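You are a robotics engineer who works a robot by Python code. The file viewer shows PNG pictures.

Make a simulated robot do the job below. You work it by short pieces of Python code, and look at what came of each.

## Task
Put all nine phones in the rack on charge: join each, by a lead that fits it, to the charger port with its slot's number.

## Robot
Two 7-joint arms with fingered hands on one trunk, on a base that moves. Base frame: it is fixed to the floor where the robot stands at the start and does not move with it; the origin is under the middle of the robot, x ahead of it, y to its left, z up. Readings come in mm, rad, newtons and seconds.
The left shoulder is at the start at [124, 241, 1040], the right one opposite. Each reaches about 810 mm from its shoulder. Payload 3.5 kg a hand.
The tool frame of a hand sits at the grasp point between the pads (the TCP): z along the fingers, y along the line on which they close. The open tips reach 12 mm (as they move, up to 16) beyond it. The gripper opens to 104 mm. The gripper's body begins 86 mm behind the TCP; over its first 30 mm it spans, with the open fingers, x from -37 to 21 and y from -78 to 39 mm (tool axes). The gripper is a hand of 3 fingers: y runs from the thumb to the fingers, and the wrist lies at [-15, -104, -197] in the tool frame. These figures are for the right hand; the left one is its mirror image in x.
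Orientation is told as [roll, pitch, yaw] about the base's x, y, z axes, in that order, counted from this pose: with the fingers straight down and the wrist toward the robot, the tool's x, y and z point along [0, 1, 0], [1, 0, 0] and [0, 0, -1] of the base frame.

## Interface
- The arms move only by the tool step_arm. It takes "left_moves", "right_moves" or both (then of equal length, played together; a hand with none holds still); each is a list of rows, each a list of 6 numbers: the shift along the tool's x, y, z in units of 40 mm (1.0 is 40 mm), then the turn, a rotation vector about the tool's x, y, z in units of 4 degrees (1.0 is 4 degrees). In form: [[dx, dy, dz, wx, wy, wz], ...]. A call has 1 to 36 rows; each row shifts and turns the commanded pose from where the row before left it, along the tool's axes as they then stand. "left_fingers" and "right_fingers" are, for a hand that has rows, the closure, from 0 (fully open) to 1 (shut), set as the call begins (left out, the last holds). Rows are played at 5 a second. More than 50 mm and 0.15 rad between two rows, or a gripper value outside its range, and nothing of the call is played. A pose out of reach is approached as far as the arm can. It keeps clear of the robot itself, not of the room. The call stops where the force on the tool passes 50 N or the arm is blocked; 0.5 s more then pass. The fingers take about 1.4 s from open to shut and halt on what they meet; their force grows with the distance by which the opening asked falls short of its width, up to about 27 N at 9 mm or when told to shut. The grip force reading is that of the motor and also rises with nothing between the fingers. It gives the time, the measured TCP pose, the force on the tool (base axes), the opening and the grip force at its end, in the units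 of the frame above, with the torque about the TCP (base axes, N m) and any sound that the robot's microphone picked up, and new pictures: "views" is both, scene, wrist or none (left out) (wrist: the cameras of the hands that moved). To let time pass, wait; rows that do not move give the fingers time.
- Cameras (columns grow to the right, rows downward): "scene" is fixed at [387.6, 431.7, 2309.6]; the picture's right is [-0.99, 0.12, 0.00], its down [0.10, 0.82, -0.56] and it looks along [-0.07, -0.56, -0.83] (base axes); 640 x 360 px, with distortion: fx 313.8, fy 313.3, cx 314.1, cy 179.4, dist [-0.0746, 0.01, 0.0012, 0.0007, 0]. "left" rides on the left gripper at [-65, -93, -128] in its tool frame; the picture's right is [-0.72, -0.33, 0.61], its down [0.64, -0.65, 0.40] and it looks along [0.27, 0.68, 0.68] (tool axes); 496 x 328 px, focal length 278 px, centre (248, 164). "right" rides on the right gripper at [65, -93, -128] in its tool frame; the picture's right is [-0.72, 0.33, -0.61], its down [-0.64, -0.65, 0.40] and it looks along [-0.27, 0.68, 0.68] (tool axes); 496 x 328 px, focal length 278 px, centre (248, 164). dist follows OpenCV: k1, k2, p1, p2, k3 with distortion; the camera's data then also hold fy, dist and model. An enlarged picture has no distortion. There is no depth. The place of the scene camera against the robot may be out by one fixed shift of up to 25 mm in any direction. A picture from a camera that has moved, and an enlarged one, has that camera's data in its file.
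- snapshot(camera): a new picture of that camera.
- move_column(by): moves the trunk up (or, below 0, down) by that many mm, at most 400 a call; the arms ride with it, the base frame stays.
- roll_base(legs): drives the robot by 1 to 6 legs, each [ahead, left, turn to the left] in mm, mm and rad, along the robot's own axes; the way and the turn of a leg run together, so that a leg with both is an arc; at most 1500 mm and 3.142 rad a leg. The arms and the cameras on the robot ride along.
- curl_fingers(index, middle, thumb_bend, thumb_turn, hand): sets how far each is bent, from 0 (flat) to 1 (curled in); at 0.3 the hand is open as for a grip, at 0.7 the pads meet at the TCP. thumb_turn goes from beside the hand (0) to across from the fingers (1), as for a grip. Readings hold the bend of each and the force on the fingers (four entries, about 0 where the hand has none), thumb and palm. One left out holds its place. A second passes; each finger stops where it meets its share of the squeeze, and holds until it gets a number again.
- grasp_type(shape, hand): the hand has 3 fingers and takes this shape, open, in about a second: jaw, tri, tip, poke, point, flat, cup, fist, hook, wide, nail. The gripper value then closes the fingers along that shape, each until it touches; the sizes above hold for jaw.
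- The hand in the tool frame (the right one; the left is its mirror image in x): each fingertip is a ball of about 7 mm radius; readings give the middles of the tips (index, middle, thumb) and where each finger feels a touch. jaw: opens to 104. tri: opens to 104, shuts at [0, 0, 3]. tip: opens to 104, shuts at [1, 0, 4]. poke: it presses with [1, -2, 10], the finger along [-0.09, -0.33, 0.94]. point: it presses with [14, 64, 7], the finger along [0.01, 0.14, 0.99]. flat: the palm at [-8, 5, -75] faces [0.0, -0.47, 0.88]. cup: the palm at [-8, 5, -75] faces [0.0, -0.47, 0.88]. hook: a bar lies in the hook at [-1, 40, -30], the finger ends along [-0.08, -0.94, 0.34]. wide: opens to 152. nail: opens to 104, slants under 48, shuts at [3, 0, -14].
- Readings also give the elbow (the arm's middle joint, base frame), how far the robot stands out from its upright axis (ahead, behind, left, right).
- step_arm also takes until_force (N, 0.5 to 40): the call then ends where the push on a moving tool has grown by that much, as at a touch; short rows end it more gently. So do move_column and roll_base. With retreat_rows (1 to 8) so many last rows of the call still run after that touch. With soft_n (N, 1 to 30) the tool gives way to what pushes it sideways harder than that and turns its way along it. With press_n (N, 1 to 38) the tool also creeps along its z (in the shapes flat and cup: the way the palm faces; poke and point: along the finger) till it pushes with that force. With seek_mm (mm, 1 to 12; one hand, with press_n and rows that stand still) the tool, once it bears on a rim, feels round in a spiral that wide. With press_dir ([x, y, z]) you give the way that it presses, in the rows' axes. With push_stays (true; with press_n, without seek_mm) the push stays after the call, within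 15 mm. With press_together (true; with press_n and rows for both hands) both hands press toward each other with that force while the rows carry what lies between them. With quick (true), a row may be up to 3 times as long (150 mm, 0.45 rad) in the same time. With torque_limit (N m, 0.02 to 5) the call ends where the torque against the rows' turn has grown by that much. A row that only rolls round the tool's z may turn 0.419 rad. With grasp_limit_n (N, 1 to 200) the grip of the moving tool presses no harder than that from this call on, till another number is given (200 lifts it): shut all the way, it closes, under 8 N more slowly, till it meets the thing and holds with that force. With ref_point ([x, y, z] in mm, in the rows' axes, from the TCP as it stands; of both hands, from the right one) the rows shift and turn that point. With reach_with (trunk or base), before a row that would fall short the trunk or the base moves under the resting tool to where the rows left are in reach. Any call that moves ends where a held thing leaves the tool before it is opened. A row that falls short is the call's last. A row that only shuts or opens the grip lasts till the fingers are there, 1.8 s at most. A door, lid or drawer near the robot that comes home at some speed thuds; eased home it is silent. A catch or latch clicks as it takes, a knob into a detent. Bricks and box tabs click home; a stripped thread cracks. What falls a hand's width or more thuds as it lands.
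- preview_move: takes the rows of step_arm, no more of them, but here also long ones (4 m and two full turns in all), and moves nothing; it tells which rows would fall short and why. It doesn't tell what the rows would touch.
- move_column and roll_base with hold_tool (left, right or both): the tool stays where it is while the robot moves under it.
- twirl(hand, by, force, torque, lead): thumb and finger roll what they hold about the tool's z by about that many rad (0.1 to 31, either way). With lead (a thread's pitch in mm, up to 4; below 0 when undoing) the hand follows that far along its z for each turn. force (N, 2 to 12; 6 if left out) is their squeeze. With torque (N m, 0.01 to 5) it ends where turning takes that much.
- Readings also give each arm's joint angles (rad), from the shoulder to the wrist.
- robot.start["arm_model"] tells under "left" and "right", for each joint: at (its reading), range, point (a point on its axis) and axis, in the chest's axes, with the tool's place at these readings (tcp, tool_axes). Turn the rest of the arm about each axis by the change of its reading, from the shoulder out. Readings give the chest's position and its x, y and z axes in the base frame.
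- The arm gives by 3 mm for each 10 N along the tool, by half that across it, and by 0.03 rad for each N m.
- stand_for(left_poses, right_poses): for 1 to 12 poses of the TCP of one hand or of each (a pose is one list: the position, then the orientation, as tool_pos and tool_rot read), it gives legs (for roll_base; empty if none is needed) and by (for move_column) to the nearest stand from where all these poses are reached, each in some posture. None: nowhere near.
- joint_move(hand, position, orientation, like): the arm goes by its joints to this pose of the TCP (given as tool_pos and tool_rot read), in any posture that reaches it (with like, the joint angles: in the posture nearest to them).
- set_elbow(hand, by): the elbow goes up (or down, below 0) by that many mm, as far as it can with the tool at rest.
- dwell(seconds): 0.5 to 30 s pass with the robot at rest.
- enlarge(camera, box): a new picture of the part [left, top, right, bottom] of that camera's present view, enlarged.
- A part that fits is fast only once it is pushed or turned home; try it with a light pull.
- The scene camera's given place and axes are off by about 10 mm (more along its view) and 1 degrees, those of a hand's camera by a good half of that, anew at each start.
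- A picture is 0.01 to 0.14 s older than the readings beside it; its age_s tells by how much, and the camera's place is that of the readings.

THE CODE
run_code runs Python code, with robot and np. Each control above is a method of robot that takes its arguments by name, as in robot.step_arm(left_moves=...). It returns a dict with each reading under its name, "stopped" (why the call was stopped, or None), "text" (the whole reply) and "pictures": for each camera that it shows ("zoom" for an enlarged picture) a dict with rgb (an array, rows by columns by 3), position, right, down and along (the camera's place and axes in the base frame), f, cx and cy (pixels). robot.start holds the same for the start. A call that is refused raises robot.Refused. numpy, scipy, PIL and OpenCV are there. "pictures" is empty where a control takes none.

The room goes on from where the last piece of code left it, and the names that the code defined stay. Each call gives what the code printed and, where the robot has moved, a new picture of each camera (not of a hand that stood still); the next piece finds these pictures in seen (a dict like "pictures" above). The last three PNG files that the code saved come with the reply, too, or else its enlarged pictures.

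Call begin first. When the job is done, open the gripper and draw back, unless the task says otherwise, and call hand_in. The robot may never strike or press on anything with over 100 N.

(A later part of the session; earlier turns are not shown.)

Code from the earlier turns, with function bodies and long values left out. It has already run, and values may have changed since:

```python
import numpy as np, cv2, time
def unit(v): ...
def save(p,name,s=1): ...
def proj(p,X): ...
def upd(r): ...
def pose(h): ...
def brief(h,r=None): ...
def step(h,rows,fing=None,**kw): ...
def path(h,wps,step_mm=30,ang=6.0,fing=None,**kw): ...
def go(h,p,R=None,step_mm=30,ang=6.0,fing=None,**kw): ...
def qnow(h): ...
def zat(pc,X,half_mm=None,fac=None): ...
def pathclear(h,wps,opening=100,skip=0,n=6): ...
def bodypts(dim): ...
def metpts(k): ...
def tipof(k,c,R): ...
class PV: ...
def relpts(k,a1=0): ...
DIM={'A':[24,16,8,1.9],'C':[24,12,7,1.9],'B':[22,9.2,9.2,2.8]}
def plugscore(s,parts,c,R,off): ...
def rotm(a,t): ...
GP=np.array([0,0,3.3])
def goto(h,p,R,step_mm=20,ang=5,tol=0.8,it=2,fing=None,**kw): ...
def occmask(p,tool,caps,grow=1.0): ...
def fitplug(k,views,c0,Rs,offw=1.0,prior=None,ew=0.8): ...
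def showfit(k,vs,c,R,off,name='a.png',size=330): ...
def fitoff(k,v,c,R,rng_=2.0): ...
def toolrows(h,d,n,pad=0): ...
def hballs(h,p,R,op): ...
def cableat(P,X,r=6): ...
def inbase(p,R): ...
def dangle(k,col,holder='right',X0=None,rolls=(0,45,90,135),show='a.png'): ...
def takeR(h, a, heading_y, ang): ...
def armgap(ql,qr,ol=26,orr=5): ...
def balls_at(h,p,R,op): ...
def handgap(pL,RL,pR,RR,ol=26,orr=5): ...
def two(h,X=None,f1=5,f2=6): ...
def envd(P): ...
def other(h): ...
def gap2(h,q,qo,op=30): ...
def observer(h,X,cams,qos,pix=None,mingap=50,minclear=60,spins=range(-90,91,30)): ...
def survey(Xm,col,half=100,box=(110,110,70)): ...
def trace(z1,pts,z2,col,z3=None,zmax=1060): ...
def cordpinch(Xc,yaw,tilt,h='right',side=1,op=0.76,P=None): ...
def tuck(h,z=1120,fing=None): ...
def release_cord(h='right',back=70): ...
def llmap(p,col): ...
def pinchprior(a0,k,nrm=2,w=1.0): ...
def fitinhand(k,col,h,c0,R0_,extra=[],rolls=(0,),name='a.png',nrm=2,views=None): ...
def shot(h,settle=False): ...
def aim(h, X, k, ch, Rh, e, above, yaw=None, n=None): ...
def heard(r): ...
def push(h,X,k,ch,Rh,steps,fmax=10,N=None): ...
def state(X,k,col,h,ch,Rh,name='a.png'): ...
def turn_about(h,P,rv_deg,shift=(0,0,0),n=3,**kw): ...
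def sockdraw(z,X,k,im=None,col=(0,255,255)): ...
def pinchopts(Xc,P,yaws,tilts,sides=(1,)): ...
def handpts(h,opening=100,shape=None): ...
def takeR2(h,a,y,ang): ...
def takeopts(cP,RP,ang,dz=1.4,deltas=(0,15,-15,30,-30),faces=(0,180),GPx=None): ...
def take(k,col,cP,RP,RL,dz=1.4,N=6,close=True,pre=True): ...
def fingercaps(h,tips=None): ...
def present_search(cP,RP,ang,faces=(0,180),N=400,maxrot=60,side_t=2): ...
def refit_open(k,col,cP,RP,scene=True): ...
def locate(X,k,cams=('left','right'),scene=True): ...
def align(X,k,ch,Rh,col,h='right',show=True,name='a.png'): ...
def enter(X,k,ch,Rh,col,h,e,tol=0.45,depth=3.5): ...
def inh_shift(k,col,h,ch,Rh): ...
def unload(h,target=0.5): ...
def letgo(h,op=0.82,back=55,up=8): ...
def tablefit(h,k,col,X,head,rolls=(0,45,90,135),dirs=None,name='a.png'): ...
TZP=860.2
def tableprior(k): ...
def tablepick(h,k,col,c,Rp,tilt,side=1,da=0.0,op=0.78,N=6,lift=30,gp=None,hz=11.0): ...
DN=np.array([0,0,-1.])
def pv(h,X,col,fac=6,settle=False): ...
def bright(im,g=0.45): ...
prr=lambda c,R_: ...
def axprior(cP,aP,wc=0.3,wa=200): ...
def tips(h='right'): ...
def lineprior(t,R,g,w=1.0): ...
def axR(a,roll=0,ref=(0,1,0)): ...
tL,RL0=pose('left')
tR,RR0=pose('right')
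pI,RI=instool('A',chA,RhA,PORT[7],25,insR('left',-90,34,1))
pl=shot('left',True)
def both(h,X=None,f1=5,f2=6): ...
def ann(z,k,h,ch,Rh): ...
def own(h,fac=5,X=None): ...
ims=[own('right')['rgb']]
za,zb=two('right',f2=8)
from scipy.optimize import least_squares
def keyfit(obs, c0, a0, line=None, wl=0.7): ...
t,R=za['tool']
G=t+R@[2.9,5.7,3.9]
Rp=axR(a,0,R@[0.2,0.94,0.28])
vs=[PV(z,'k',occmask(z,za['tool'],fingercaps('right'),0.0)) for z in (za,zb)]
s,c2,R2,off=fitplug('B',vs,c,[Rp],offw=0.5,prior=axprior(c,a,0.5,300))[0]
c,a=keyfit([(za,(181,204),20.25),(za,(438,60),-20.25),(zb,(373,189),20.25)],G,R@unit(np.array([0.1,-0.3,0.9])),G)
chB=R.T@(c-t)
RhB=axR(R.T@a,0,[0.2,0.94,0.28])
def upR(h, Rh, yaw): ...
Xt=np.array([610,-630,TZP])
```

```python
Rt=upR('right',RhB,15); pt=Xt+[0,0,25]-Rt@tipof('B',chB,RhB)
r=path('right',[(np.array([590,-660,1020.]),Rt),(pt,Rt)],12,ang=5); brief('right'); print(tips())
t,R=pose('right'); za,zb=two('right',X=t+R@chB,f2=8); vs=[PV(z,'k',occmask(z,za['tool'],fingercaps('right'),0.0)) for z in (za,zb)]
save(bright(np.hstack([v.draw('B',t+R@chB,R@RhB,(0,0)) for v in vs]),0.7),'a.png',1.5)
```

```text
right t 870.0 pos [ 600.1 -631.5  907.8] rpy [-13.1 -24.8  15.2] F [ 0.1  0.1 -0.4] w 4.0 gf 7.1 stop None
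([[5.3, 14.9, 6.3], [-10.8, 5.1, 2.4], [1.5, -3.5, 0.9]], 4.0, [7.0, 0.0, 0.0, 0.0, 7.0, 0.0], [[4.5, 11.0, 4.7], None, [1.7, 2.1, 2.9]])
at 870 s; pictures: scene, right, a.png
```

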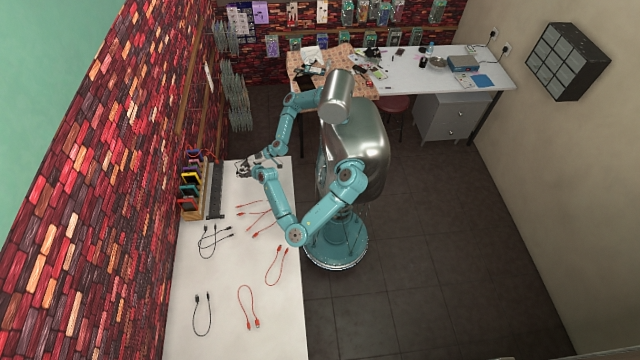

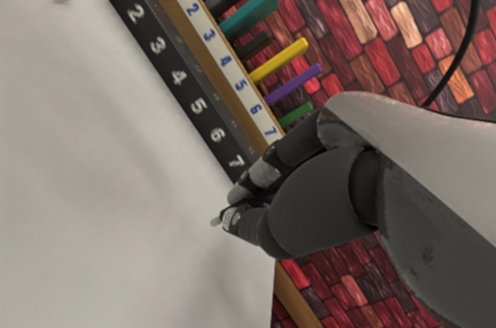

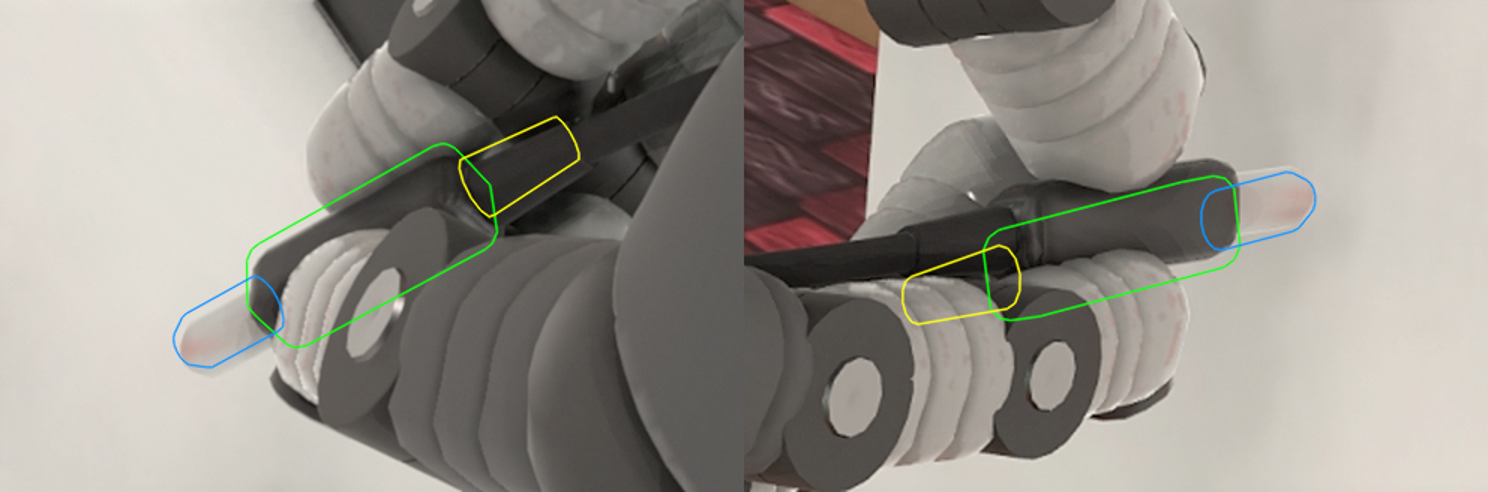

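```python
t,R=za['tool']; G=t+R@[2.9,5.7,3.9]
U=lambda x,y,s=1.5,o=0:np.array([(x-o)/s,y/s])
c,a=keyfit([(za,U(197,352),20.25),(za,U(577,148),-20.25),(zb,U(1299,195,o=744),20.25),(zb,U(915,251,o=744),-20.25)],G,R@RhB[:,0],G,0.3)
print(R.T@(c-t),R.T@a,a)
Rp=axR(a,0,R@[0.2,0.94,0.28])
s,c2,R2,off=fitplug('B',vs,c,[Rp],offw=1.0,prior=axprior(c,a,1.0,1000))[0]; print(s,R.T@(c2-t),R.T@R2[:,0],off.ravel())
save(bright(np.vstack([np.hstack([v.draw('B',c,Rp,(0,0)) for v in vs]),np.hstack([v.draw('B',c2,R2,o) for v,o in zip(vs,off)])]),0.7),'a.png',1.3)
```

```text
key res [-0.8 -1.1 -1.8  0.9 -1.4 -0.6 -0.7  0.5]
[1.43 6.33 5.85] [ 0.18 -0.33  0.93] [ 0.1  -0.01 -0.99]
-106.49588020577237 [1.61 6.29 6.24] [ 0.16 -0.34  0.92] [0.13 0.18 0.29 0.11]
at 870 s; pictures: a.png
```

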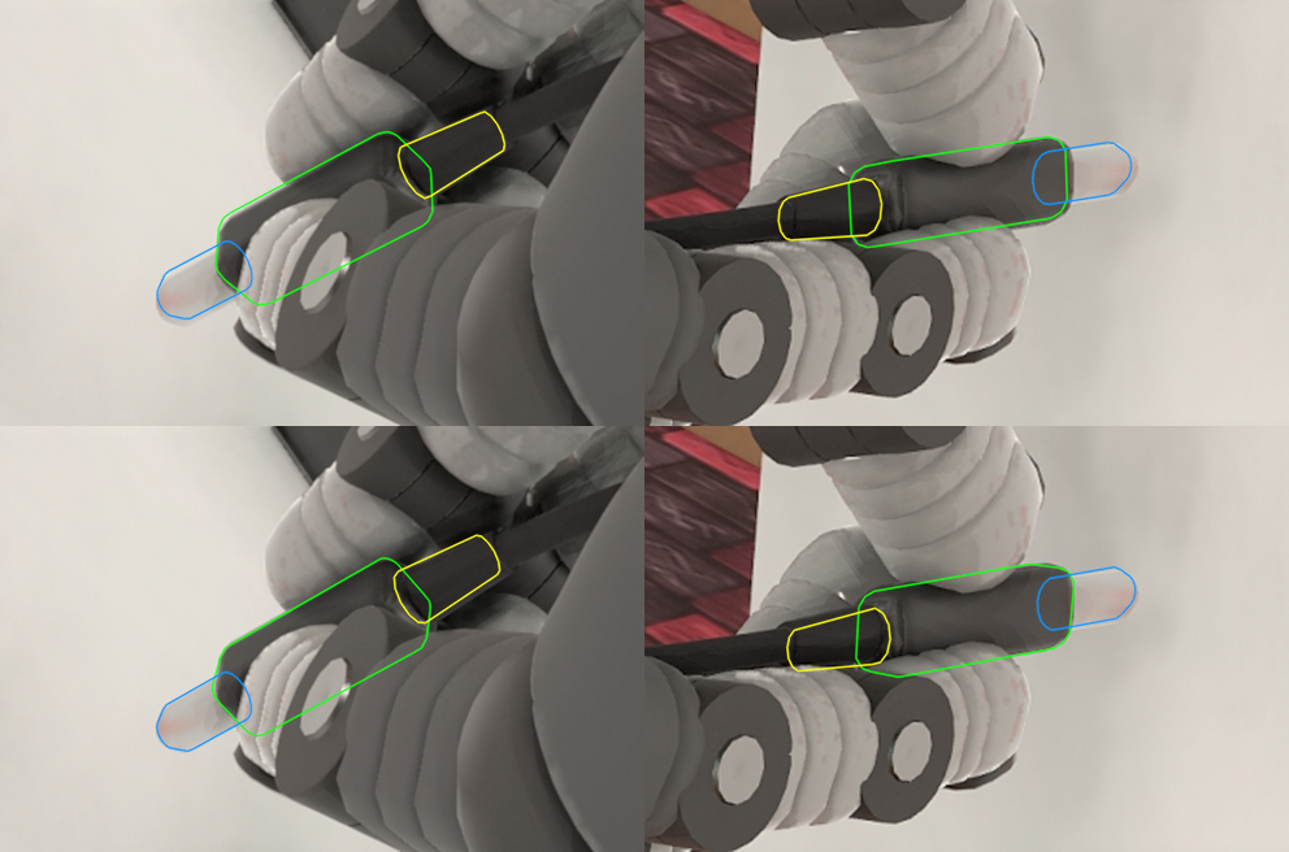

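```python
c=(c+c2)/2; a=unit(a+R2[:,0]); chB=R.T@(c-t); RhB=axR(R.T@a,0,[0.2,0.94,0.28]); print(chB,RhB[:,0])
Rt=upR('right',RhB,15); pt=Xt+[0,0,4]-Rt@tipof('B',chB,RhB)
r=goto('right',pt,Rt,6,it=1); ims=[]
for i in range(8):
    r=step('right',toolrows('right',[0,0,-3],2,0)); t,R=pose('right'); F=r['right_wrist_force']
    print(np.round(t+R@tipof('B',chB,RhB)-Xt,1),F,tips())
    if F[2]>3 and len(ims)==0 or F[2]>10:
        za,zb=two('right',X=t+R@chB,f2=8); ims.append(np.hstack([PV(z,'k').draw('B',t+R@chB,R@RhB,(0,0)) for z in (za,zb)]))
    if F[2]>10: break
r=step('right',toolrows('right',[0,0,20],4,1)); t,R=pose('right'); print(tips())
za,zb=two('right',X=t+R@chB,f2=8); ims.append(np.hstack([PV(z,'k').draw('B',t+R@chB,R@RhB,(0,0)) for z in (za,zb)]))
save(bright(np.vstack(ims),0.7),'a.png',1)
```

```text
[1.52 6.31 6.04] [ 0.17 -0.34  0.93]
[0.8 0.4 0.2] [-0.6, -0.1, 1.4] ([[5.3, 14.9, 6.3], [-10.8, 5.1, 2.4], [1.5, -3.5, 0.9]], 3.8, [7.1, 0.1, 0.0, 0.0, 7.4, 0.0], [[4.1, 10.9, 5.1], None, [1.6, 2.0, 3.1]])
[-0.1  1.1  0.6] [-1.0, -0.5, 4.1] ([[5.3, 14.9, 6.3], [-10.8, 5.1, 2.4], [1.1, -2.4, 0.9]], 3.7, [7.4, 0.0, 0.0, 0.0, 8.1, 0.1], [[4.2, 11.4, 4.0], None, [1.8, 3.3, 3.0]])
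[ 0.2  0.8 -1. ] [-1.0, 0.6, 6.3] ([[5.3, 16.5, 5.7], [-10.8, 5.1, 2.4], [1.0, -1.0, 0.9]], 3.7, [7.8, 0.0, 0.0, 0.0, 8.9, 0.0], [[4.4, 12.0, 3.6], None, [1.0, 4.0, 1.4]])
[ 1.5  0.1 -8. ] [0.4, 0.7, 3.3] ([[3.8, 9.7, 5.5], [-10.8, 5.1, 2.4], [0.3, -10.1, 3.3]], 4.6, [1.7, 0.0, 0.1, 0.0, 2.9, 0.0], [[2.5, 5.9, 4.7], None, [2.2, -10.8, 9.4]])
[ -0.7   0.6 -10.5] [-0.1, 0.2, 3.2] ([[3.4, 11.9, 6.0], [-10.8, 5.1, 2.4], [0.5, -2.7, 0.5]], 1.0, [6.7, 0.1, 0.0, 0.0, 6.6, 0.0], [[2.7, 8.8, 4.1], None, [1.9, -0.3, 1.9]])
[ -0.6   1.3 -12.8] [-0.5, -0.3, 5.3] ([[3.4, 11.9, 6.0], [-10.8, 5.1, 2.4], [1.0, -2.2, -0.3]], 0.7, [7.0, 0.1, 0.0, 0.1, 8.0, 0.1], [[3.1, 8.9, 5.3], None, [0.6, 1.0, 1.2]])
[  0.6   1.4 -13.9] [-2.5, -0.9, 8.3] ([[3.4, 11.9, 6.0], [-10.8, 5.1, 2.4], [1.0, -2.2, -0.3]], 0.6, [6.8, 0.0, 0.1, 0.0, 11.4, 0.1], [[2.8, 8.7, 4.6], None, [1.0, 0.1, 2.5]])
[ 0.4  3.3 -9.6] [-1.9, -1.2, 15.4] ([[3.4, 11.9, 6.0], [-10.1, 3.7, 2.5], [-0.2, -3.4, 1.7]], 0.7, [6.2, 1.6, 0.0, 0.0, 21.8, 0.0], [[2.2, 8.7, 5.3], [-5.3, 4.3, 2.1], [1.3, -4.4, 7.6]])
([[3.7, 10.8, 4.6], [-10.7, 5.4, 2.7], [0.1, -5.8, 3.4]], 2.0, [3.2, 0.3, 0.1, 0.0, 3.4, 0.1], [[2.4, 5.3, 5.5], [-4.6, 5.8, 1.1], [1.0, -1.9, 2.9]])
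at 883 s; pictures: scene, right, a.png
```

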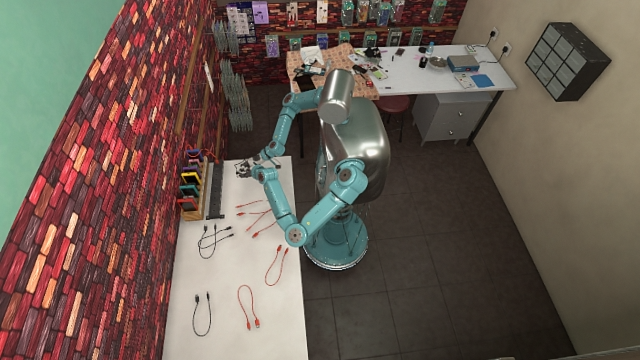

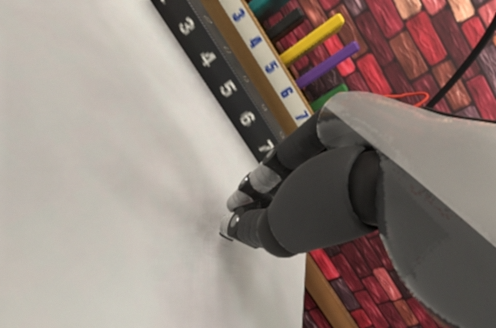

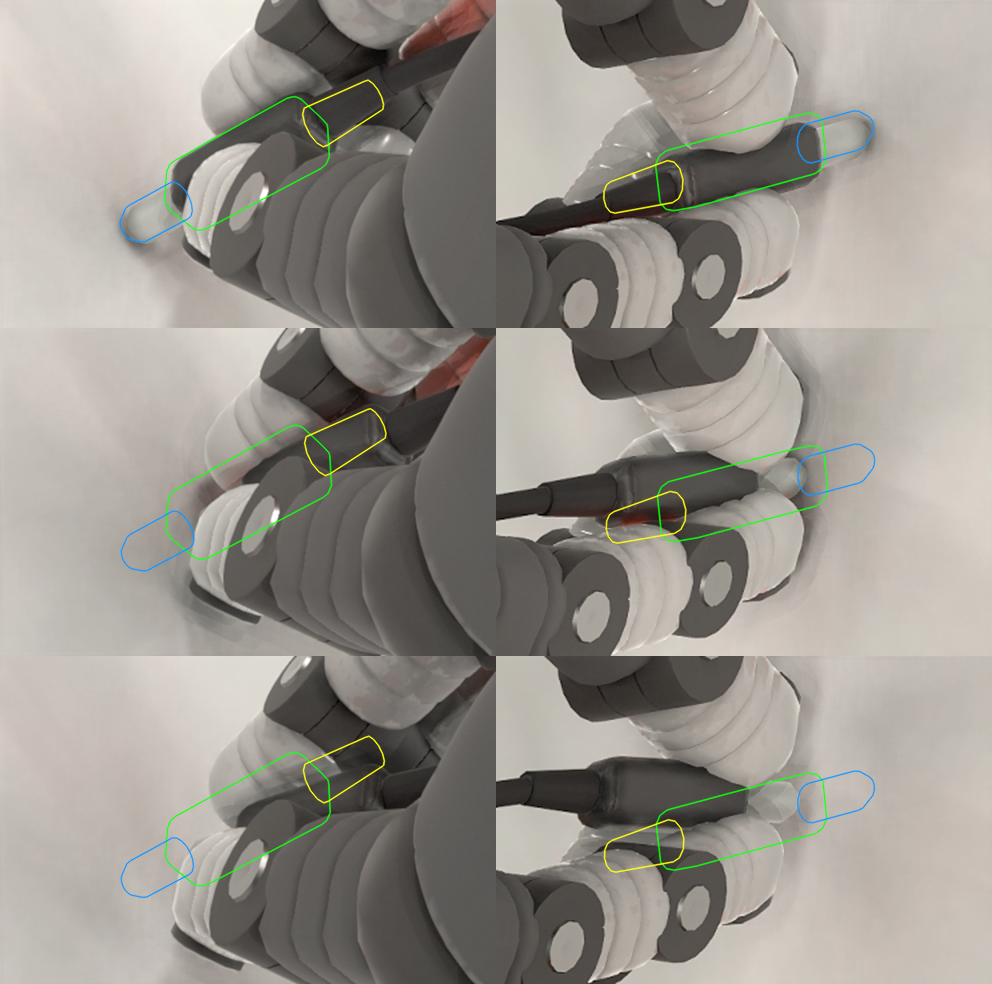

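```python
r=path('right',[(np.array([595,-650,1000.]),Rt),(np.array([590,-640,1060.]),RR0)],14); print(tips())
r=path('left',[(np.array([600,-480,1200.]),RL0),(tL,RL0)],14,ang=5); print(tips('left'),tips())
r=path('right',[(np.array([596,-440,955.]),RR0)],14); print(tips())
r=step('right',[[0.0]*6]*4,0.7); t,R=pose('right'); r=go('right',t-R[:,2]*90,None,10)
upd(robot.grasp_type(shape='tip',hand='right')); r=step('right',[[0.0]*6]*5,0.8); print(tips())
upd(robot.dwell(seconds=3)); save(shot('right')['rgb'],'a.png',1.5)
```

```text
([[3.7, 10.8, 4.6], [-10.7, 5.4, 2.7], [0.1, -5.8, 3.4]], 2.0, [3.2, 0.2, 0.1, 0.0, 3.2, 0.1], [[1.7, 6.6, 4.7], None, [0.5, -3.0, 2.9]])
([[-0.9, 8.6, 4.1], [9.0, -1.6, -58.8], [-0.6, -11.1, 2.7]], 3.0, [6.5, 0.0, 0.1, 0.0, 6.5, 0.0], [[-1.6, 2.7, 4.6], None, [-1.4, -5.1, 2.9]]) ([[3.7, 10.8, 4.6], [-10.7, 5.4, 2.7], [0.1, -5.8, 3.4]], 2.0, [3.1, 0.2, 0.1, 0.0, 3.1, 0.0], [[1.7, 6.4, 5.0], None, [1.4, -3.0, 3.2]])
([[3.7, 10.8, 4.6], [-10.7, 5.4, 2.7], [1.4, -6.5, 3.2]], 2.0, [3.2, 0.2, 0.1, 0.0, 3.2, 0.0], [[2.2, 6.3, 4.9], None, [0.3, -2.8, 3.8]])
([[-0.3, 16.9, 3.7], [-8.3, -2.8, -47.3], [-0.2, -17.6, 2.8]], 19.5, [0.1, 0.1, 0.0, 0.1, 0.0, 0.0], [[2.2, 6.3, 4.9], None, [0.3, -2.8, 3.8]])
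at 915 s; pictures: scene, right, left, a.png
```

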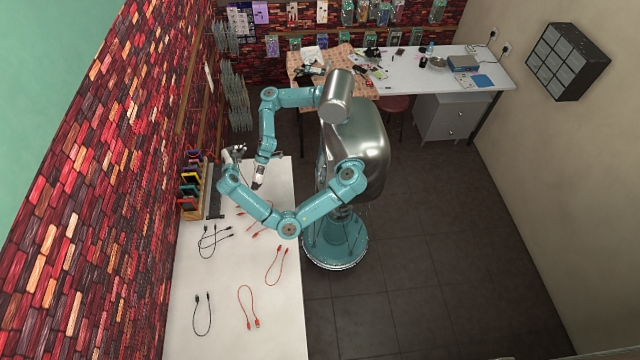

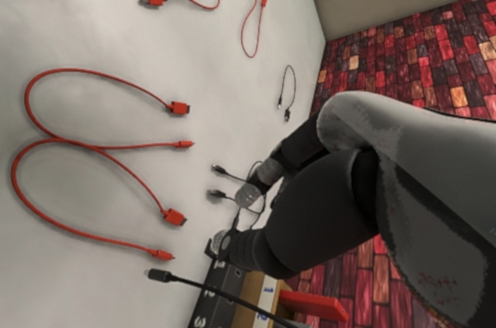

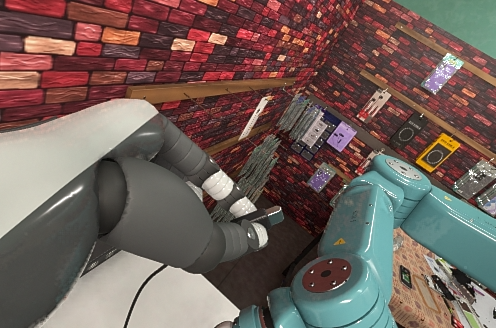

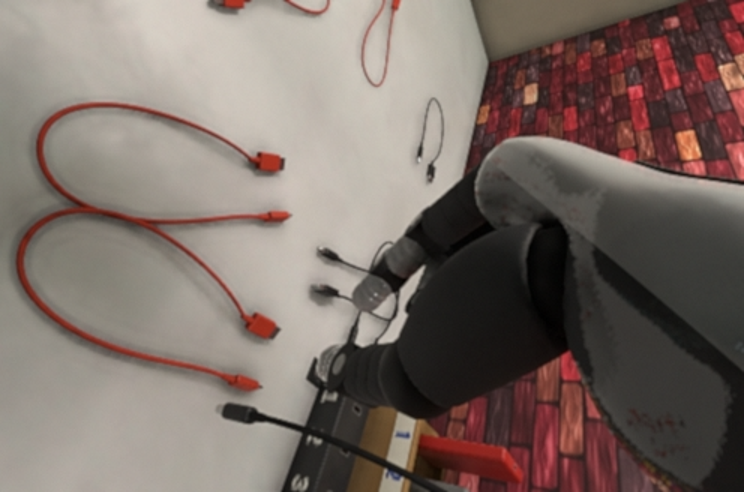

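```python
def rayz(p,uv,z):
    d=p['along']+p['right']*(uv[0]-p['cx'])/p['f']+p['down']*(uv[1]-p['cy'])/p['f']; return p['position']+d*(z-p['position'][2])/d[2]
def hangfit(h,k,col,X0,yaws,ang,back=85,a0=DN,rolls=(0,30,60),name='a.png',wa=30):
    vs=[]
    for yaw in yaws:
        Rr=takeR(h,a0,yaw,ang); pg=X0-Rr[:,2]*back; e,cl,q=pathclear(h,[(pg,Rr)],20)
        if e>3 or cl<15: print('no path',yaw,e,cl); continue
        go(h,pg,Rr,12); vs.append(pv(h,X0,col,4,True))
    res=fitplug(k,vs,X0,[axR(a0,r_) for r_ in rolls],prior=axprior(X0,a0,0.01,wa))
    for s,c,R,off in res[:3]: print(round(s,1),c,R[:,0],'face',round(np.degrees(np.arctan2(R[1,2],R[0,2]))%180),off.ravel())
    s,c,Rp,off=res[0]; showfit(k,vs,c,Rp,off,name,400); return c,Rp,vs
pr=shot('right'); X0=rayz(pr,(158.5,275),944); print(X0)
cP,RP,vs=hangfit('right','B','k',X0,(40,85),28)
```

```text
[ 598.54 -463.21  944.  ]
-432.7 [ 597.51 -463.76  947.65] [ 0.11  0.06 -0.99] face 12 [-0.25 -0.12  0.16  0.17]
-427.5 [ 597.07 -463.69  948.12] [ 0.1   0.05 -0.99] face 125 [-0.2  -0.16 -0.01  0.32]
-426.7 [ 597.34 -463.76  947.89] [ 0.09  0.06 -0.99] face 121 [-0.21 -0.14  0.16  0.26]
at 921 s; pictures: scene, right, a.png
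```

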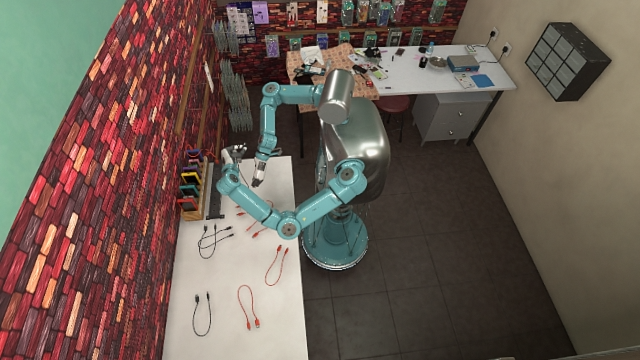

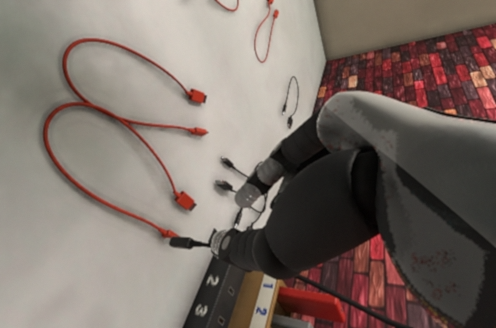

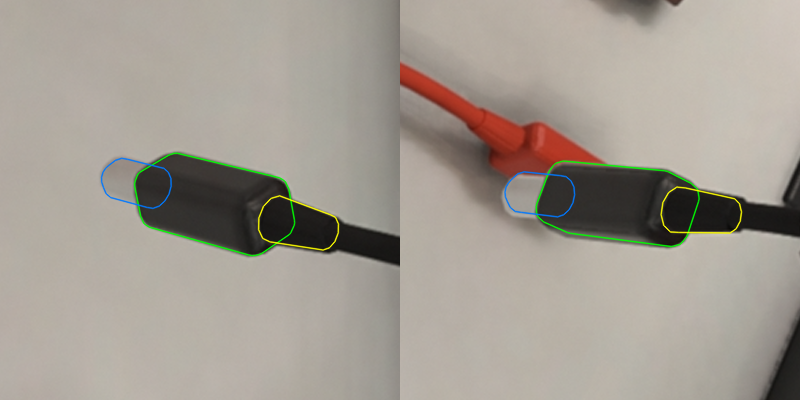

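```python
def pinch_at(h,k,col,cP,RP,Rg,s,gp=GP,N=6,op=0.8,close=True,back=28):
    pg=cP+RP[:,0]*s-Rg@gp
    e,cl,q=pathclear(h,[(pg-Rg[:,2]*70,Rg),(pg,Rg)],20)
    if e>3 or cl<5: print('no path',e,cl); return
    r=go(h,pg-Rg[:,2]*70,Rg,12,fing=op); r=goto(h,pg-Rg[:,2]*back,Rg,10,it=1); r=goto(h,pg,Rg,6,it=2,tol=0.7)
    v=pv(h,cP,col,5,True); t,R=v.p['tool']; o=fitoff(k,v,cP,RP,2.4); e=pg-t+v.R[:,0]*o[0]+v.R[:,1]*o[1]; print('tool err',R.T@(pg-t),'image off',o,'total',R.T@e)
    n=np.cross(R[:,1],RP[:,0])
    if abs(e@n)>0.9 or abs(e@RP[:,0])>1.5:
        r=step(h,toolrows(h,e*0.7,1,1)); v=pv(h,cP,col,5); t,R=v.p['tool']; o=fitoff(k,v,cP,RP,2.4); e=pg-t+v.R[:,0]*o[0]+v.R[:,1]*o[1]; print('now',R.T@e)
    ims=[v.draw(k,cP,RP,o)]; c=cP+v.R[:,0]*o[0]+v.R[:,1]*o[1]
    if close:
        r=step(h,[[0.0]*6]*4,1.0,grasp_limit_n=N); print(tips(h)); ims.append(pv(h,cP,col,5,True).draw(k,cP,RP,o)); print(tips(h))
    save(bright(np.hstack(ims),0.7),'a.png',1.4); return R.T@(c-t),R.T@RP
Rg=takeR('right',RP[:,0],92,28)
chB,RhB=pinch_at('right','B','k',cP,RP,Rg,-15.5)
```

```text
tool err [ 0.16  0.16 -0.33] image off [0.56 0.09] total [-0.3   0.28 -0.63]
([[1.5, 3.9, 3.7], [-8.4, -3.2, -53.2], [-0.3, -9.5, 4.3]], 0.0, [3.6, 0.1, 0.1, 0.0, 3.7, 0.0], [[3.2, 0.2, 2.7], None, [3.2, -4.8, 3.6]])
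([[1.5, 3.9, 3.7], [-8.9, -2.3, -53.7], [-0.3, -9.5, 4.3]], 0.0, [3.8, 0.0, 0.0, 0.1, 3.7, 0.0], [[2.7, 0.0, 2.2], None, [3.2, -4.4, 2.8]])
at 929 s; pictures: scene, right, a.png
```

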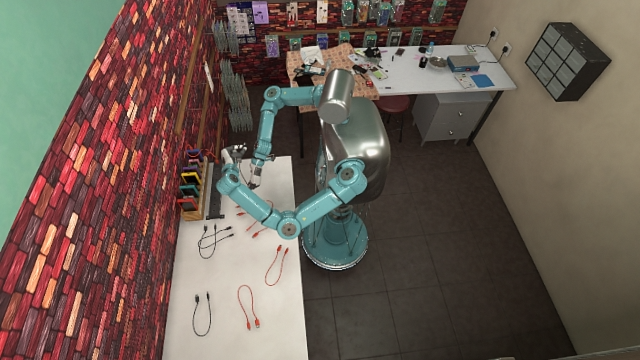

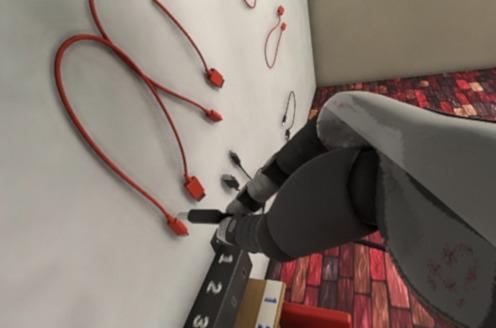

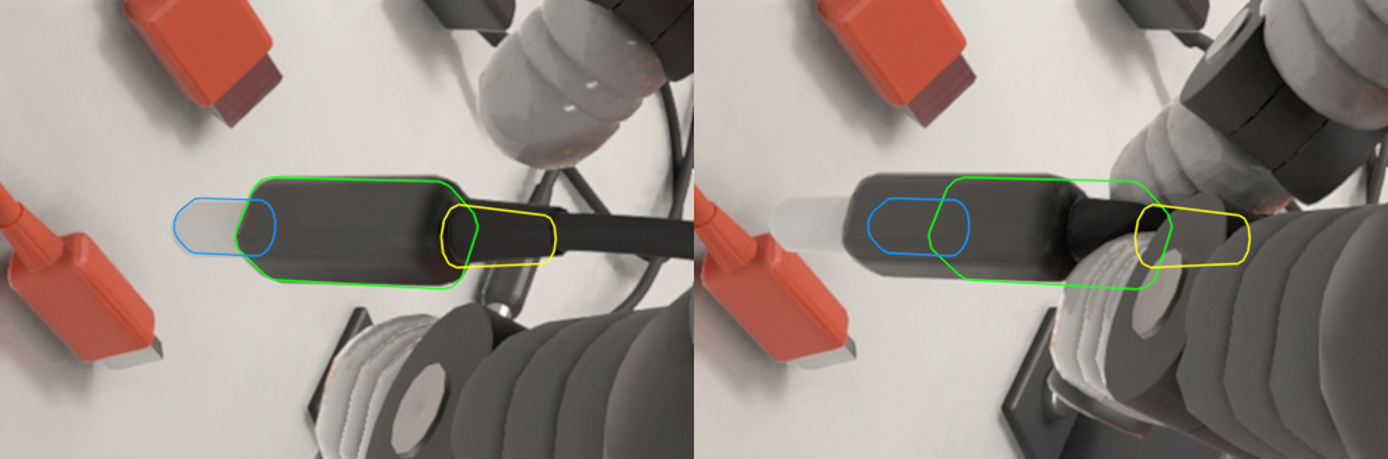

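```python
chB=chB+[5,-2.5,4]
r=path('right',[(np.array([590,-640,1060.]),RR0)],14); print(tips())
r=path('left',[(np.array([600,-480,1200.]),RL0),(np.array([620,-480,1080.]),RI)],14,ang=5)
Rt=upR('right',RhB,15); pt=Xt+[0,0,25]-Rt@tipof('B',chB,RhB)
r=path('right',[(np.array([590,-660,1020.]),Rt),(pt,Rt)],12,ang=5); brief('right'); print(tips())
t,R=pose('right'); za,zb=two('right',X=t+R@[4,0,12],f2=7); vs=[PV(z,'k',occmask(z,za['tool'],fingercaps('right'),0.0)) for z in (za,zb)]
save(bright(np.hstack([v.draw('B',t+R@chB,R@RhB,(0,0)) for v in vs]),0.7),'a.png',1.5)
```

```text
([[1.5, 3.9, 3.7], [-8.9, -2.3, -53.7], [-0.3, -9.5, 4.3]], 0.0, [3.5, 0.1, 0.1, 0.1, 3.8, 0.0], [[3.2, -0.1, 2.5], None, [2.8, -3.6, 3.3]])
right t 944.6 pos [ 610.8 -631.6  929.8] rpy [-27.8   0.2  14.9] F [0.4 0.8 0.3] w 0.0 gf 2.7 stop None
([[1.5, 3.9, 3.7], [-8.9, -2.3, -53.7], [-0.3, -9.5, 4.3]], 0.0, [3.3, 0.1, 0.0, 0.0, 3.4, 0.0], [[2.6, 0.1, 2.8], None, [2.8, -5.6, 2.4]])
at 945 s; pictures: scene, right, left, a.png
```

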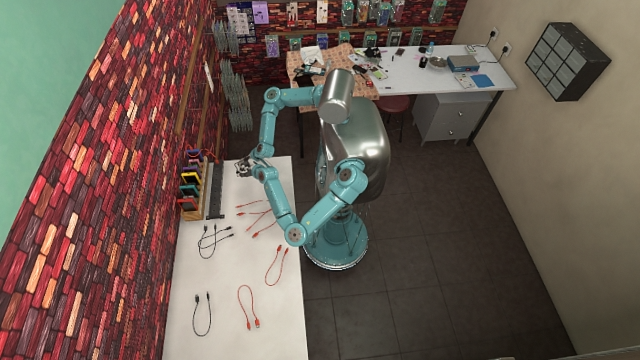

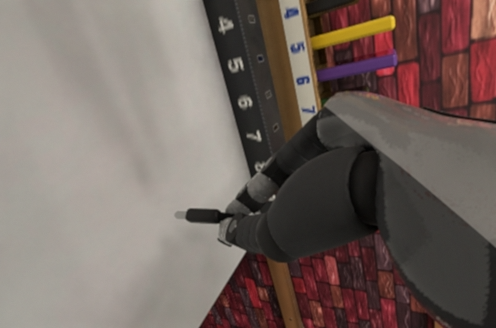

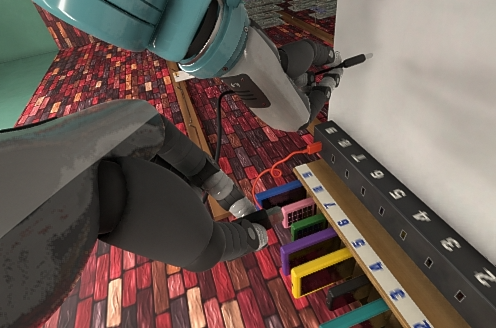

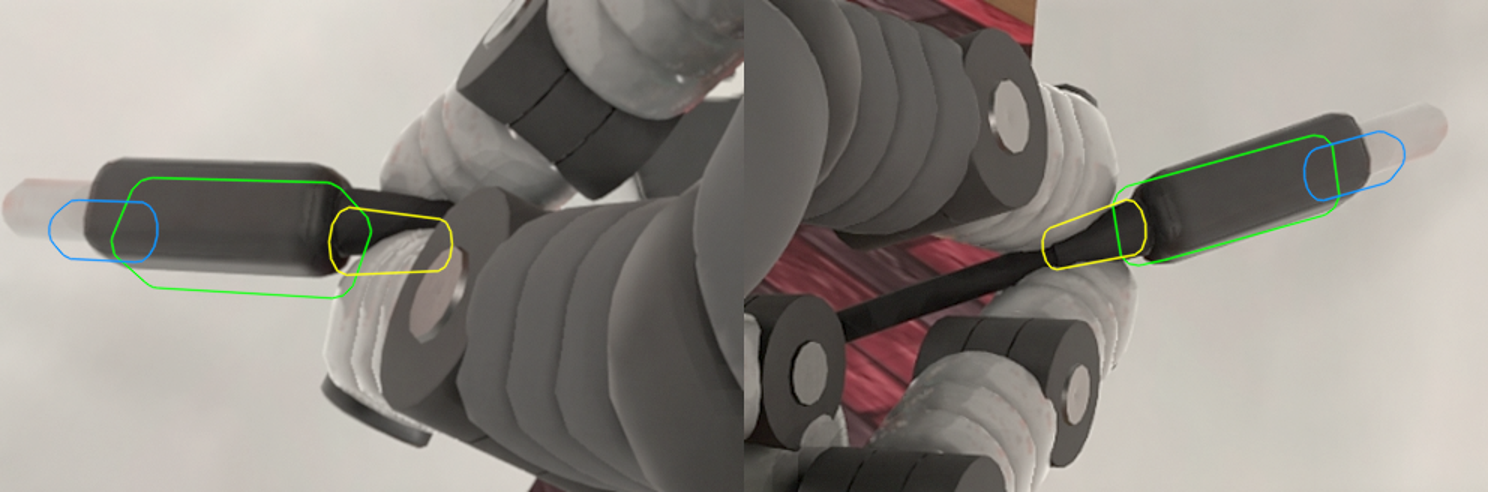

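```python
def fit2(h,k,col,ch,Rh,rolls=(0,30,60),f1=5,f2=7,wc=0.03,wa=20,name='a.png',X=None,grow=0.0):
    t,R=pose(h); za,zb=two(h,X=t+R@ch if X is None else X,f1=f1,f2=f2); t,R=za['tool']
    vs=[PV(z,col,occmask(z,za['tool'],fingercaps(h),grow)) for z in (za,zb)]
    res=fitplug(k,vs,t+R@ch,[R@Rh@rotm([1,0,0],np.radians(r_)) for r_ in rolls],prior=axprior(t+R@ch,R@Rh[:,0],wc,wa))
    for s,c,Rp,off in res[:3]: print(round(s,1),'in hand',R.T@(c-t),'axis',R.T@Rp[:,0],'thick',R.T@Rp[:,2],off.ravel())
    s,c,Rp,off=res[0]; im=np.hstack([v.draw(k,c,Rp,o) for v,o in zip(vs,off)])
    if name: save(bright(im,0.7),name,1.3)
    return R.T@(c-t),R.T@Rp,im
chB,RhB,im=fit2('right','B','k',chB+RhB[:,0]*3,RhB)
g=np.array([0.6,-2.8,4.0]); print('pinch centre in plug frame',RhB.T@(g-chB), 'nearest axis point',chB+RhB[:,0]*((g-chB)@RhB[:,0]))
```

```text
-442.5 in hand [15.26 -4.4  17.64] axis [ 0.57 -0.1   0.81] thick [-0.74  0.36  0.57] [ 0.29  0.08  0.23 -0.08]
-441.9 in hand [15.51 -4.62 17.2 ] axis [ 0.58 -0.09  0.81] thick [-0.33 -0.94  0.13] [0.39 0.18 0.3  0.03]
-425.6 in hand [14.82 -3.74 19.31] axis [ 0.58 -0.1   0.81] thick [-0.76 -0.44  0.48] [ 0.28 -0.19  0.11 -0.26]
pinch centre in plug frame [-19.66  -1.73   3.73] nearest axis point [ 3.97 -2.53  1.65]
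at 945 s; pictures: a.png
```

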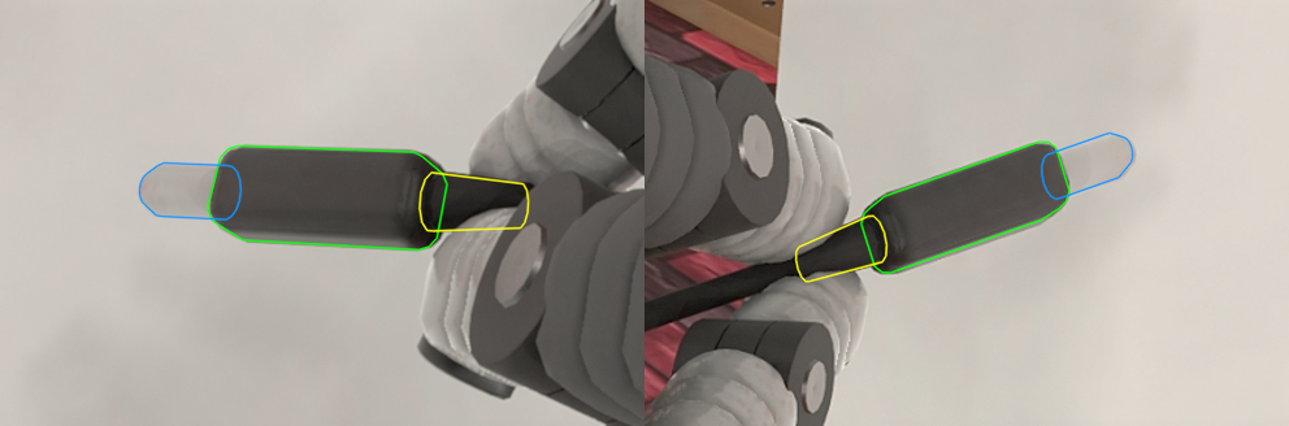

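```python
def rehang(p=(597,-462,962.)):
    r=path('right',[(np.array([595,-650,1010.]),pose('right')[1]),(np.array([590,-640,1060.]),RR0)],14)
    r=path('left',[(np.array([600,-480,1200.]),RL0),(tL,RL0)],14,ang=5); print(tips('left'))
    r=path('right',[(np.array(p),RR0)],14)
    r=step('right',[[0.0]*6]*4,0.75); t,R=pose('right'); r=go('right',t-R[:,2]*90,None,10); upd(robot.dwell(seconds=5))
def findhang(h,Xg,col='k',rad=45,k='B'):
    # look for the hanging plug near Xg on the level of Xg in the present picture
    pc=shot(h); z=zat(pc,Xg,half_mm=rad+25); v=PV(z,col,occmask(z,pc['tool'],fingercaps(h),2.0)); parts=[bodypts(DIM[k]),relpts(k),metpts(k)]; Rv=axR(DN); best=[]
    for dx in np.arange(-rad,rad+1,3.):
        for dy in np.arange(-rad,rad+1,3.):
            c=Xg+[dx,dy,0]; best.append((plugscore(v,parts,c,Rv,(0,0)),c))
    best.sort(key=lambda a:-a[0]); print('found',round(best[0][0]),best[0][1]); return best[0][1]
rehang()
X0=findhang('right',np.array([597,-455,946.]))
cP,RP,vs=hangfit('right','B','k',X0,(40,85),28)
```

```text
([[-1.3, 7.8, 4.0], [9.0, -1.6, -58.8], [0.0, -11.4, 2.7]], 2.6, [6.5, 0.0, 0.0, 0.0, 6.4, 0.0], [[-0.8, 2.7, 4.4], None, [-1.3, -5.3, 2.8]])
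found 97 [ 597. -464.  946.]
-416.1 [ 598.14 -463.07  949.82] [ 0.09  0.05 -0.99] face 16 [ 0.2  -0.11 -0.42  0.  ]
-412.4 [ 598.12 -463.08  949.72] [ 0.08  0.05 -1.  ] face 120 [ 0.29 -0.13 -0.28 -0.11]
-412.2 [ 597.73 -463.07  950.28] [ 0.09  0.05 -1.  ] face 128 [ 0.22 -0.24 -0.39  0.01]
at 974 s; pictures: scene, right, left, a.png
```

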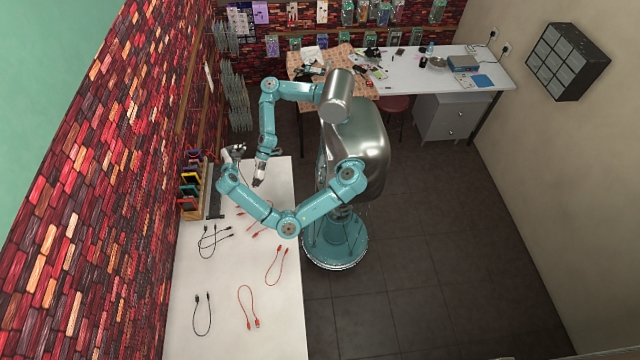

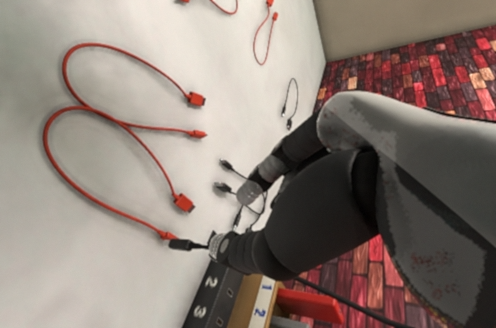

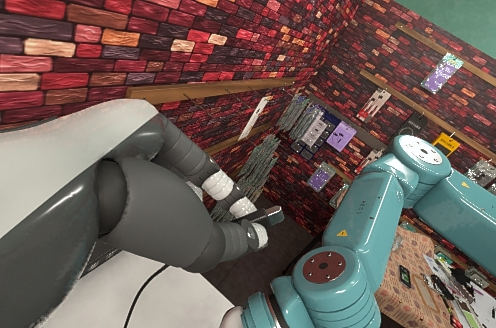

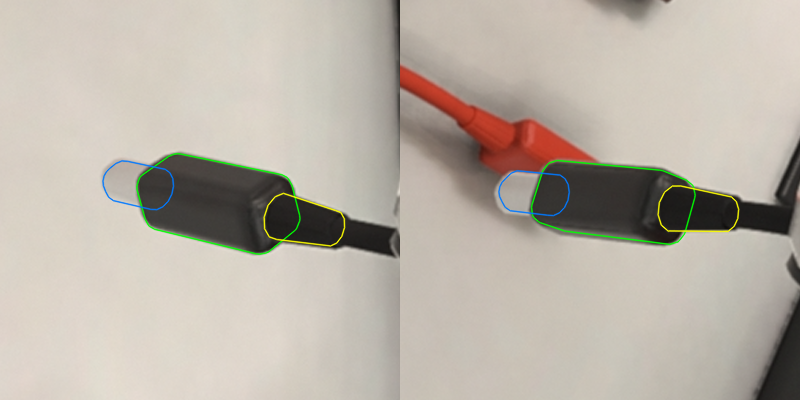

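```python
Rg=takeR('right',RP[:,0],104,28)
chB,RhB=pinch_at('right','B','k',cP,RP,Rg,-4,gp=np.array([0,-0.5,3.5]),N=3)
print(chB,RhB[:,0])
```

```text
tool err [0.54 0.68 0.26] image off [0.28 1.87] total [-0.85 -0.46  0.85]
now [-0.64 -0.74 -0.15]
([[0.5, 7.4, 3.6], [-9.5, -2.9, -51.4], [0.1, -7.4, 3.0]], 4.3, [1.7, 0.0, 0.0, 0.1, 1.7, 0.0], [[0.8, 5.0, 3.1], None, [0.2, -3.3, 3.4]])
([[0.5, 7.4, 3.6], [-8.8, -3.1, -53.9], [0.1, -7.4, 3.0]], 4.2, [1.7, 0.1, 0.1, 0.0, 1.8, 0.0], [[0.8, 4.3, 2.6], None, [0.1, -3.7, 3.0]])
[ 1.23 -1.25  6.88] [ 0.47 -0.    0.88]
at 983 s; pictures: scene, right, a.png
```

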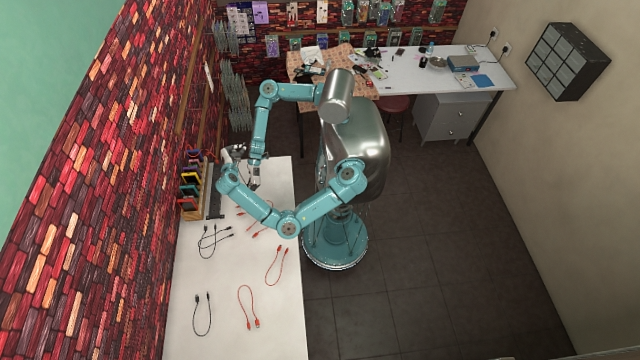

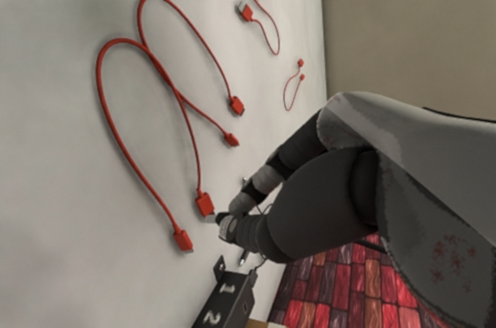

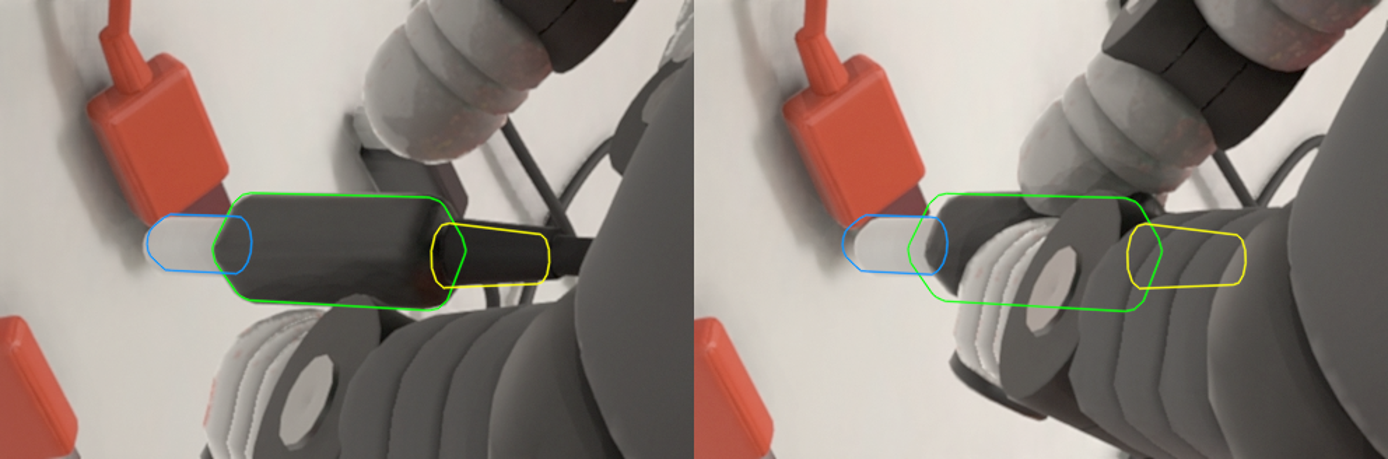

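```python
ims=[]
for N in (7,12,16):
    r=step('right',[[0.0]*6]*8,None,grasp_limit_n=N); print(N,tips()); ims.append(own('right',6)['rgb'])
r=upd(robot.dwell(seconds=5)); print(tips()); ims.append(own('right',6)['rgb'])
save(bright(np.vstack([np.hstack(ims[:2]),np.hstack(ims[2:])]),0.7),'a.png',1)
```

```text
7 ([[0.9, 6.0, 3.4], [-8.9, -1.9, -58.0], [0.3, -7.3, 2.6]], 3.4, [4.9, 0.1, 0.0, 0.1, 5.0, 0.1], [[1.7, 4.6, 3.0], None, [-0.5, -4.3, 1.6]])
12 ([[0.9, 6.0, 3.4], [-8.9, -1.9, -58.0], [-0.8, -6.8, 1.9]], 4.4, [9.8, 0.0, 0.1, 0.0, 9.8, 0.0], [[1.5, 4.8, 3.0], None, [-0.9, -4.3, 1.6]])
16 ([[3.0, 6.3, 4.3], [-8.3, -2.3, -59.4], [-2.9, -7.0, 1.2]], 0.7, [8.5, 0.2, 0.1, 0.0, 8.4, 0.0], [[1.2, 5.1, 3.3], None, [-1.2, -3.4, 2.5]])
([[4.0, -11.5, -3.4], [-8.5, -0.8, -59.3], [-6.4, 6.6, -3.6]], 0.1, [6.5, 0.0, 0.0, 0.0, 11.4, 0.0], [[0.8, -5.2, -3.3], None, [-2.5, 2.3, -6.3]])
at 994 s; pictures: scene, right, a.png
```

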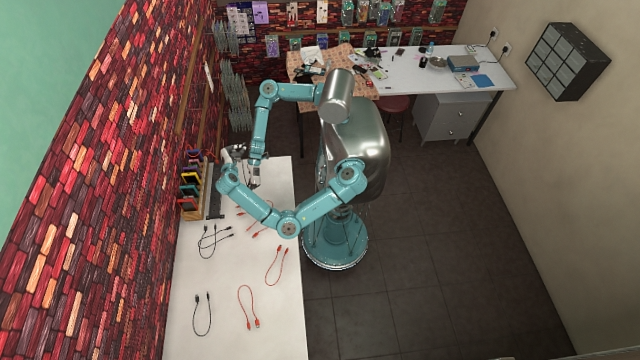

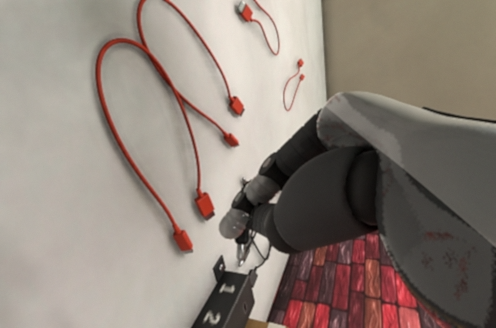

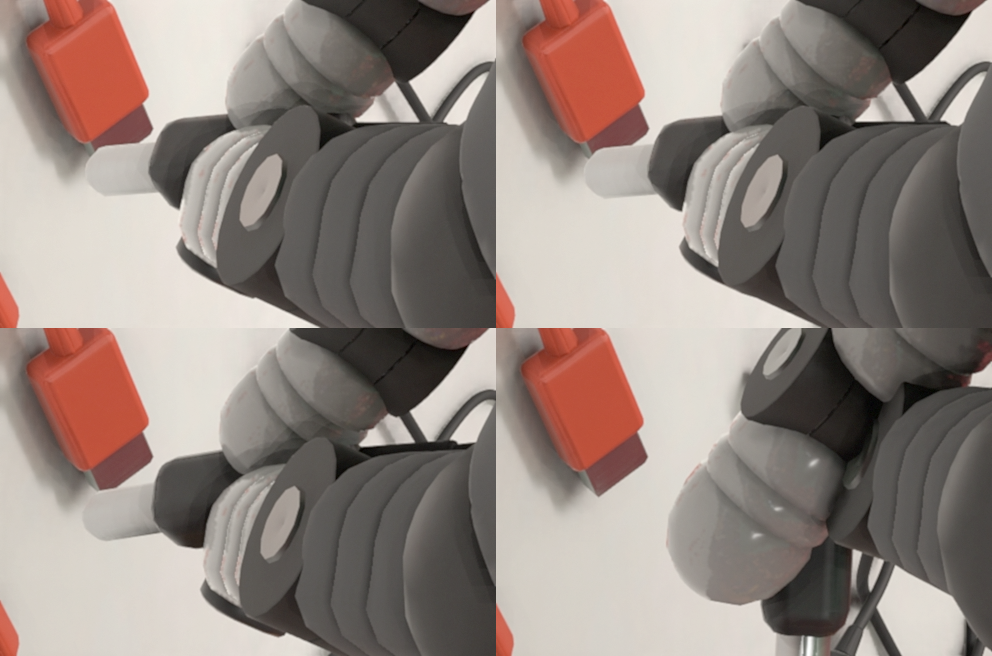

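```python
r=step('right',[[0.0]*6]*6,0.75,grasp_limit_n=6); print(tips()); t,R=pose('right'); r=go('right',t-R[:,2]*90,None,10); upd(robot.dwell(seconds=6))
X0=findhang('right',np.array([597,-462,948.]))
cP,RP,vs=hangfit('right','B','k',X0,(40,85),28); print(tips('left'))
```

```text
([[0.5, 21.1, 3.9], [-9.7, -4.4, -46.3], [0.0, -20.0, 3.7]], 25.4, [0.0, 0.0, 0.0, 0.1, 0.1, 0.0], [[0.8, -5.2, -3.3], None, [-2.5, 2.3, -6.3]])
found 88 [ 591. -459.  948.]
-481.8 [ 593.32 -458.03  944.1 ] [-0.21 -0.42 -0.88] face 146 [ 0.28 -0.11 -0.44 -0.03]
-481.7 [ 593.11 -458.07  944.24] [-0.21 -0.42 -0.88] face 145 [ 0.26 -0.18 -0.44  0.03]
-471.6 [ 592.81 -458.23  944.35] [-0.21 -0.42 -0.88] face 121 [ 0.34 -0.42 -0.33  0.07]
([[-1.3, 7.8, 4.0], [9.0, -1.6, -58.8], [0.0, -11.4, 2.7]], 2.6, [6.4, 0.0, 0.1, 0.0, 6.5, 0.1], [[-1.1, 3.1, 4.2], None, [-0.2, -4.9, 2.8]])
at 1013 s; pictures: scene, right, a.png
```

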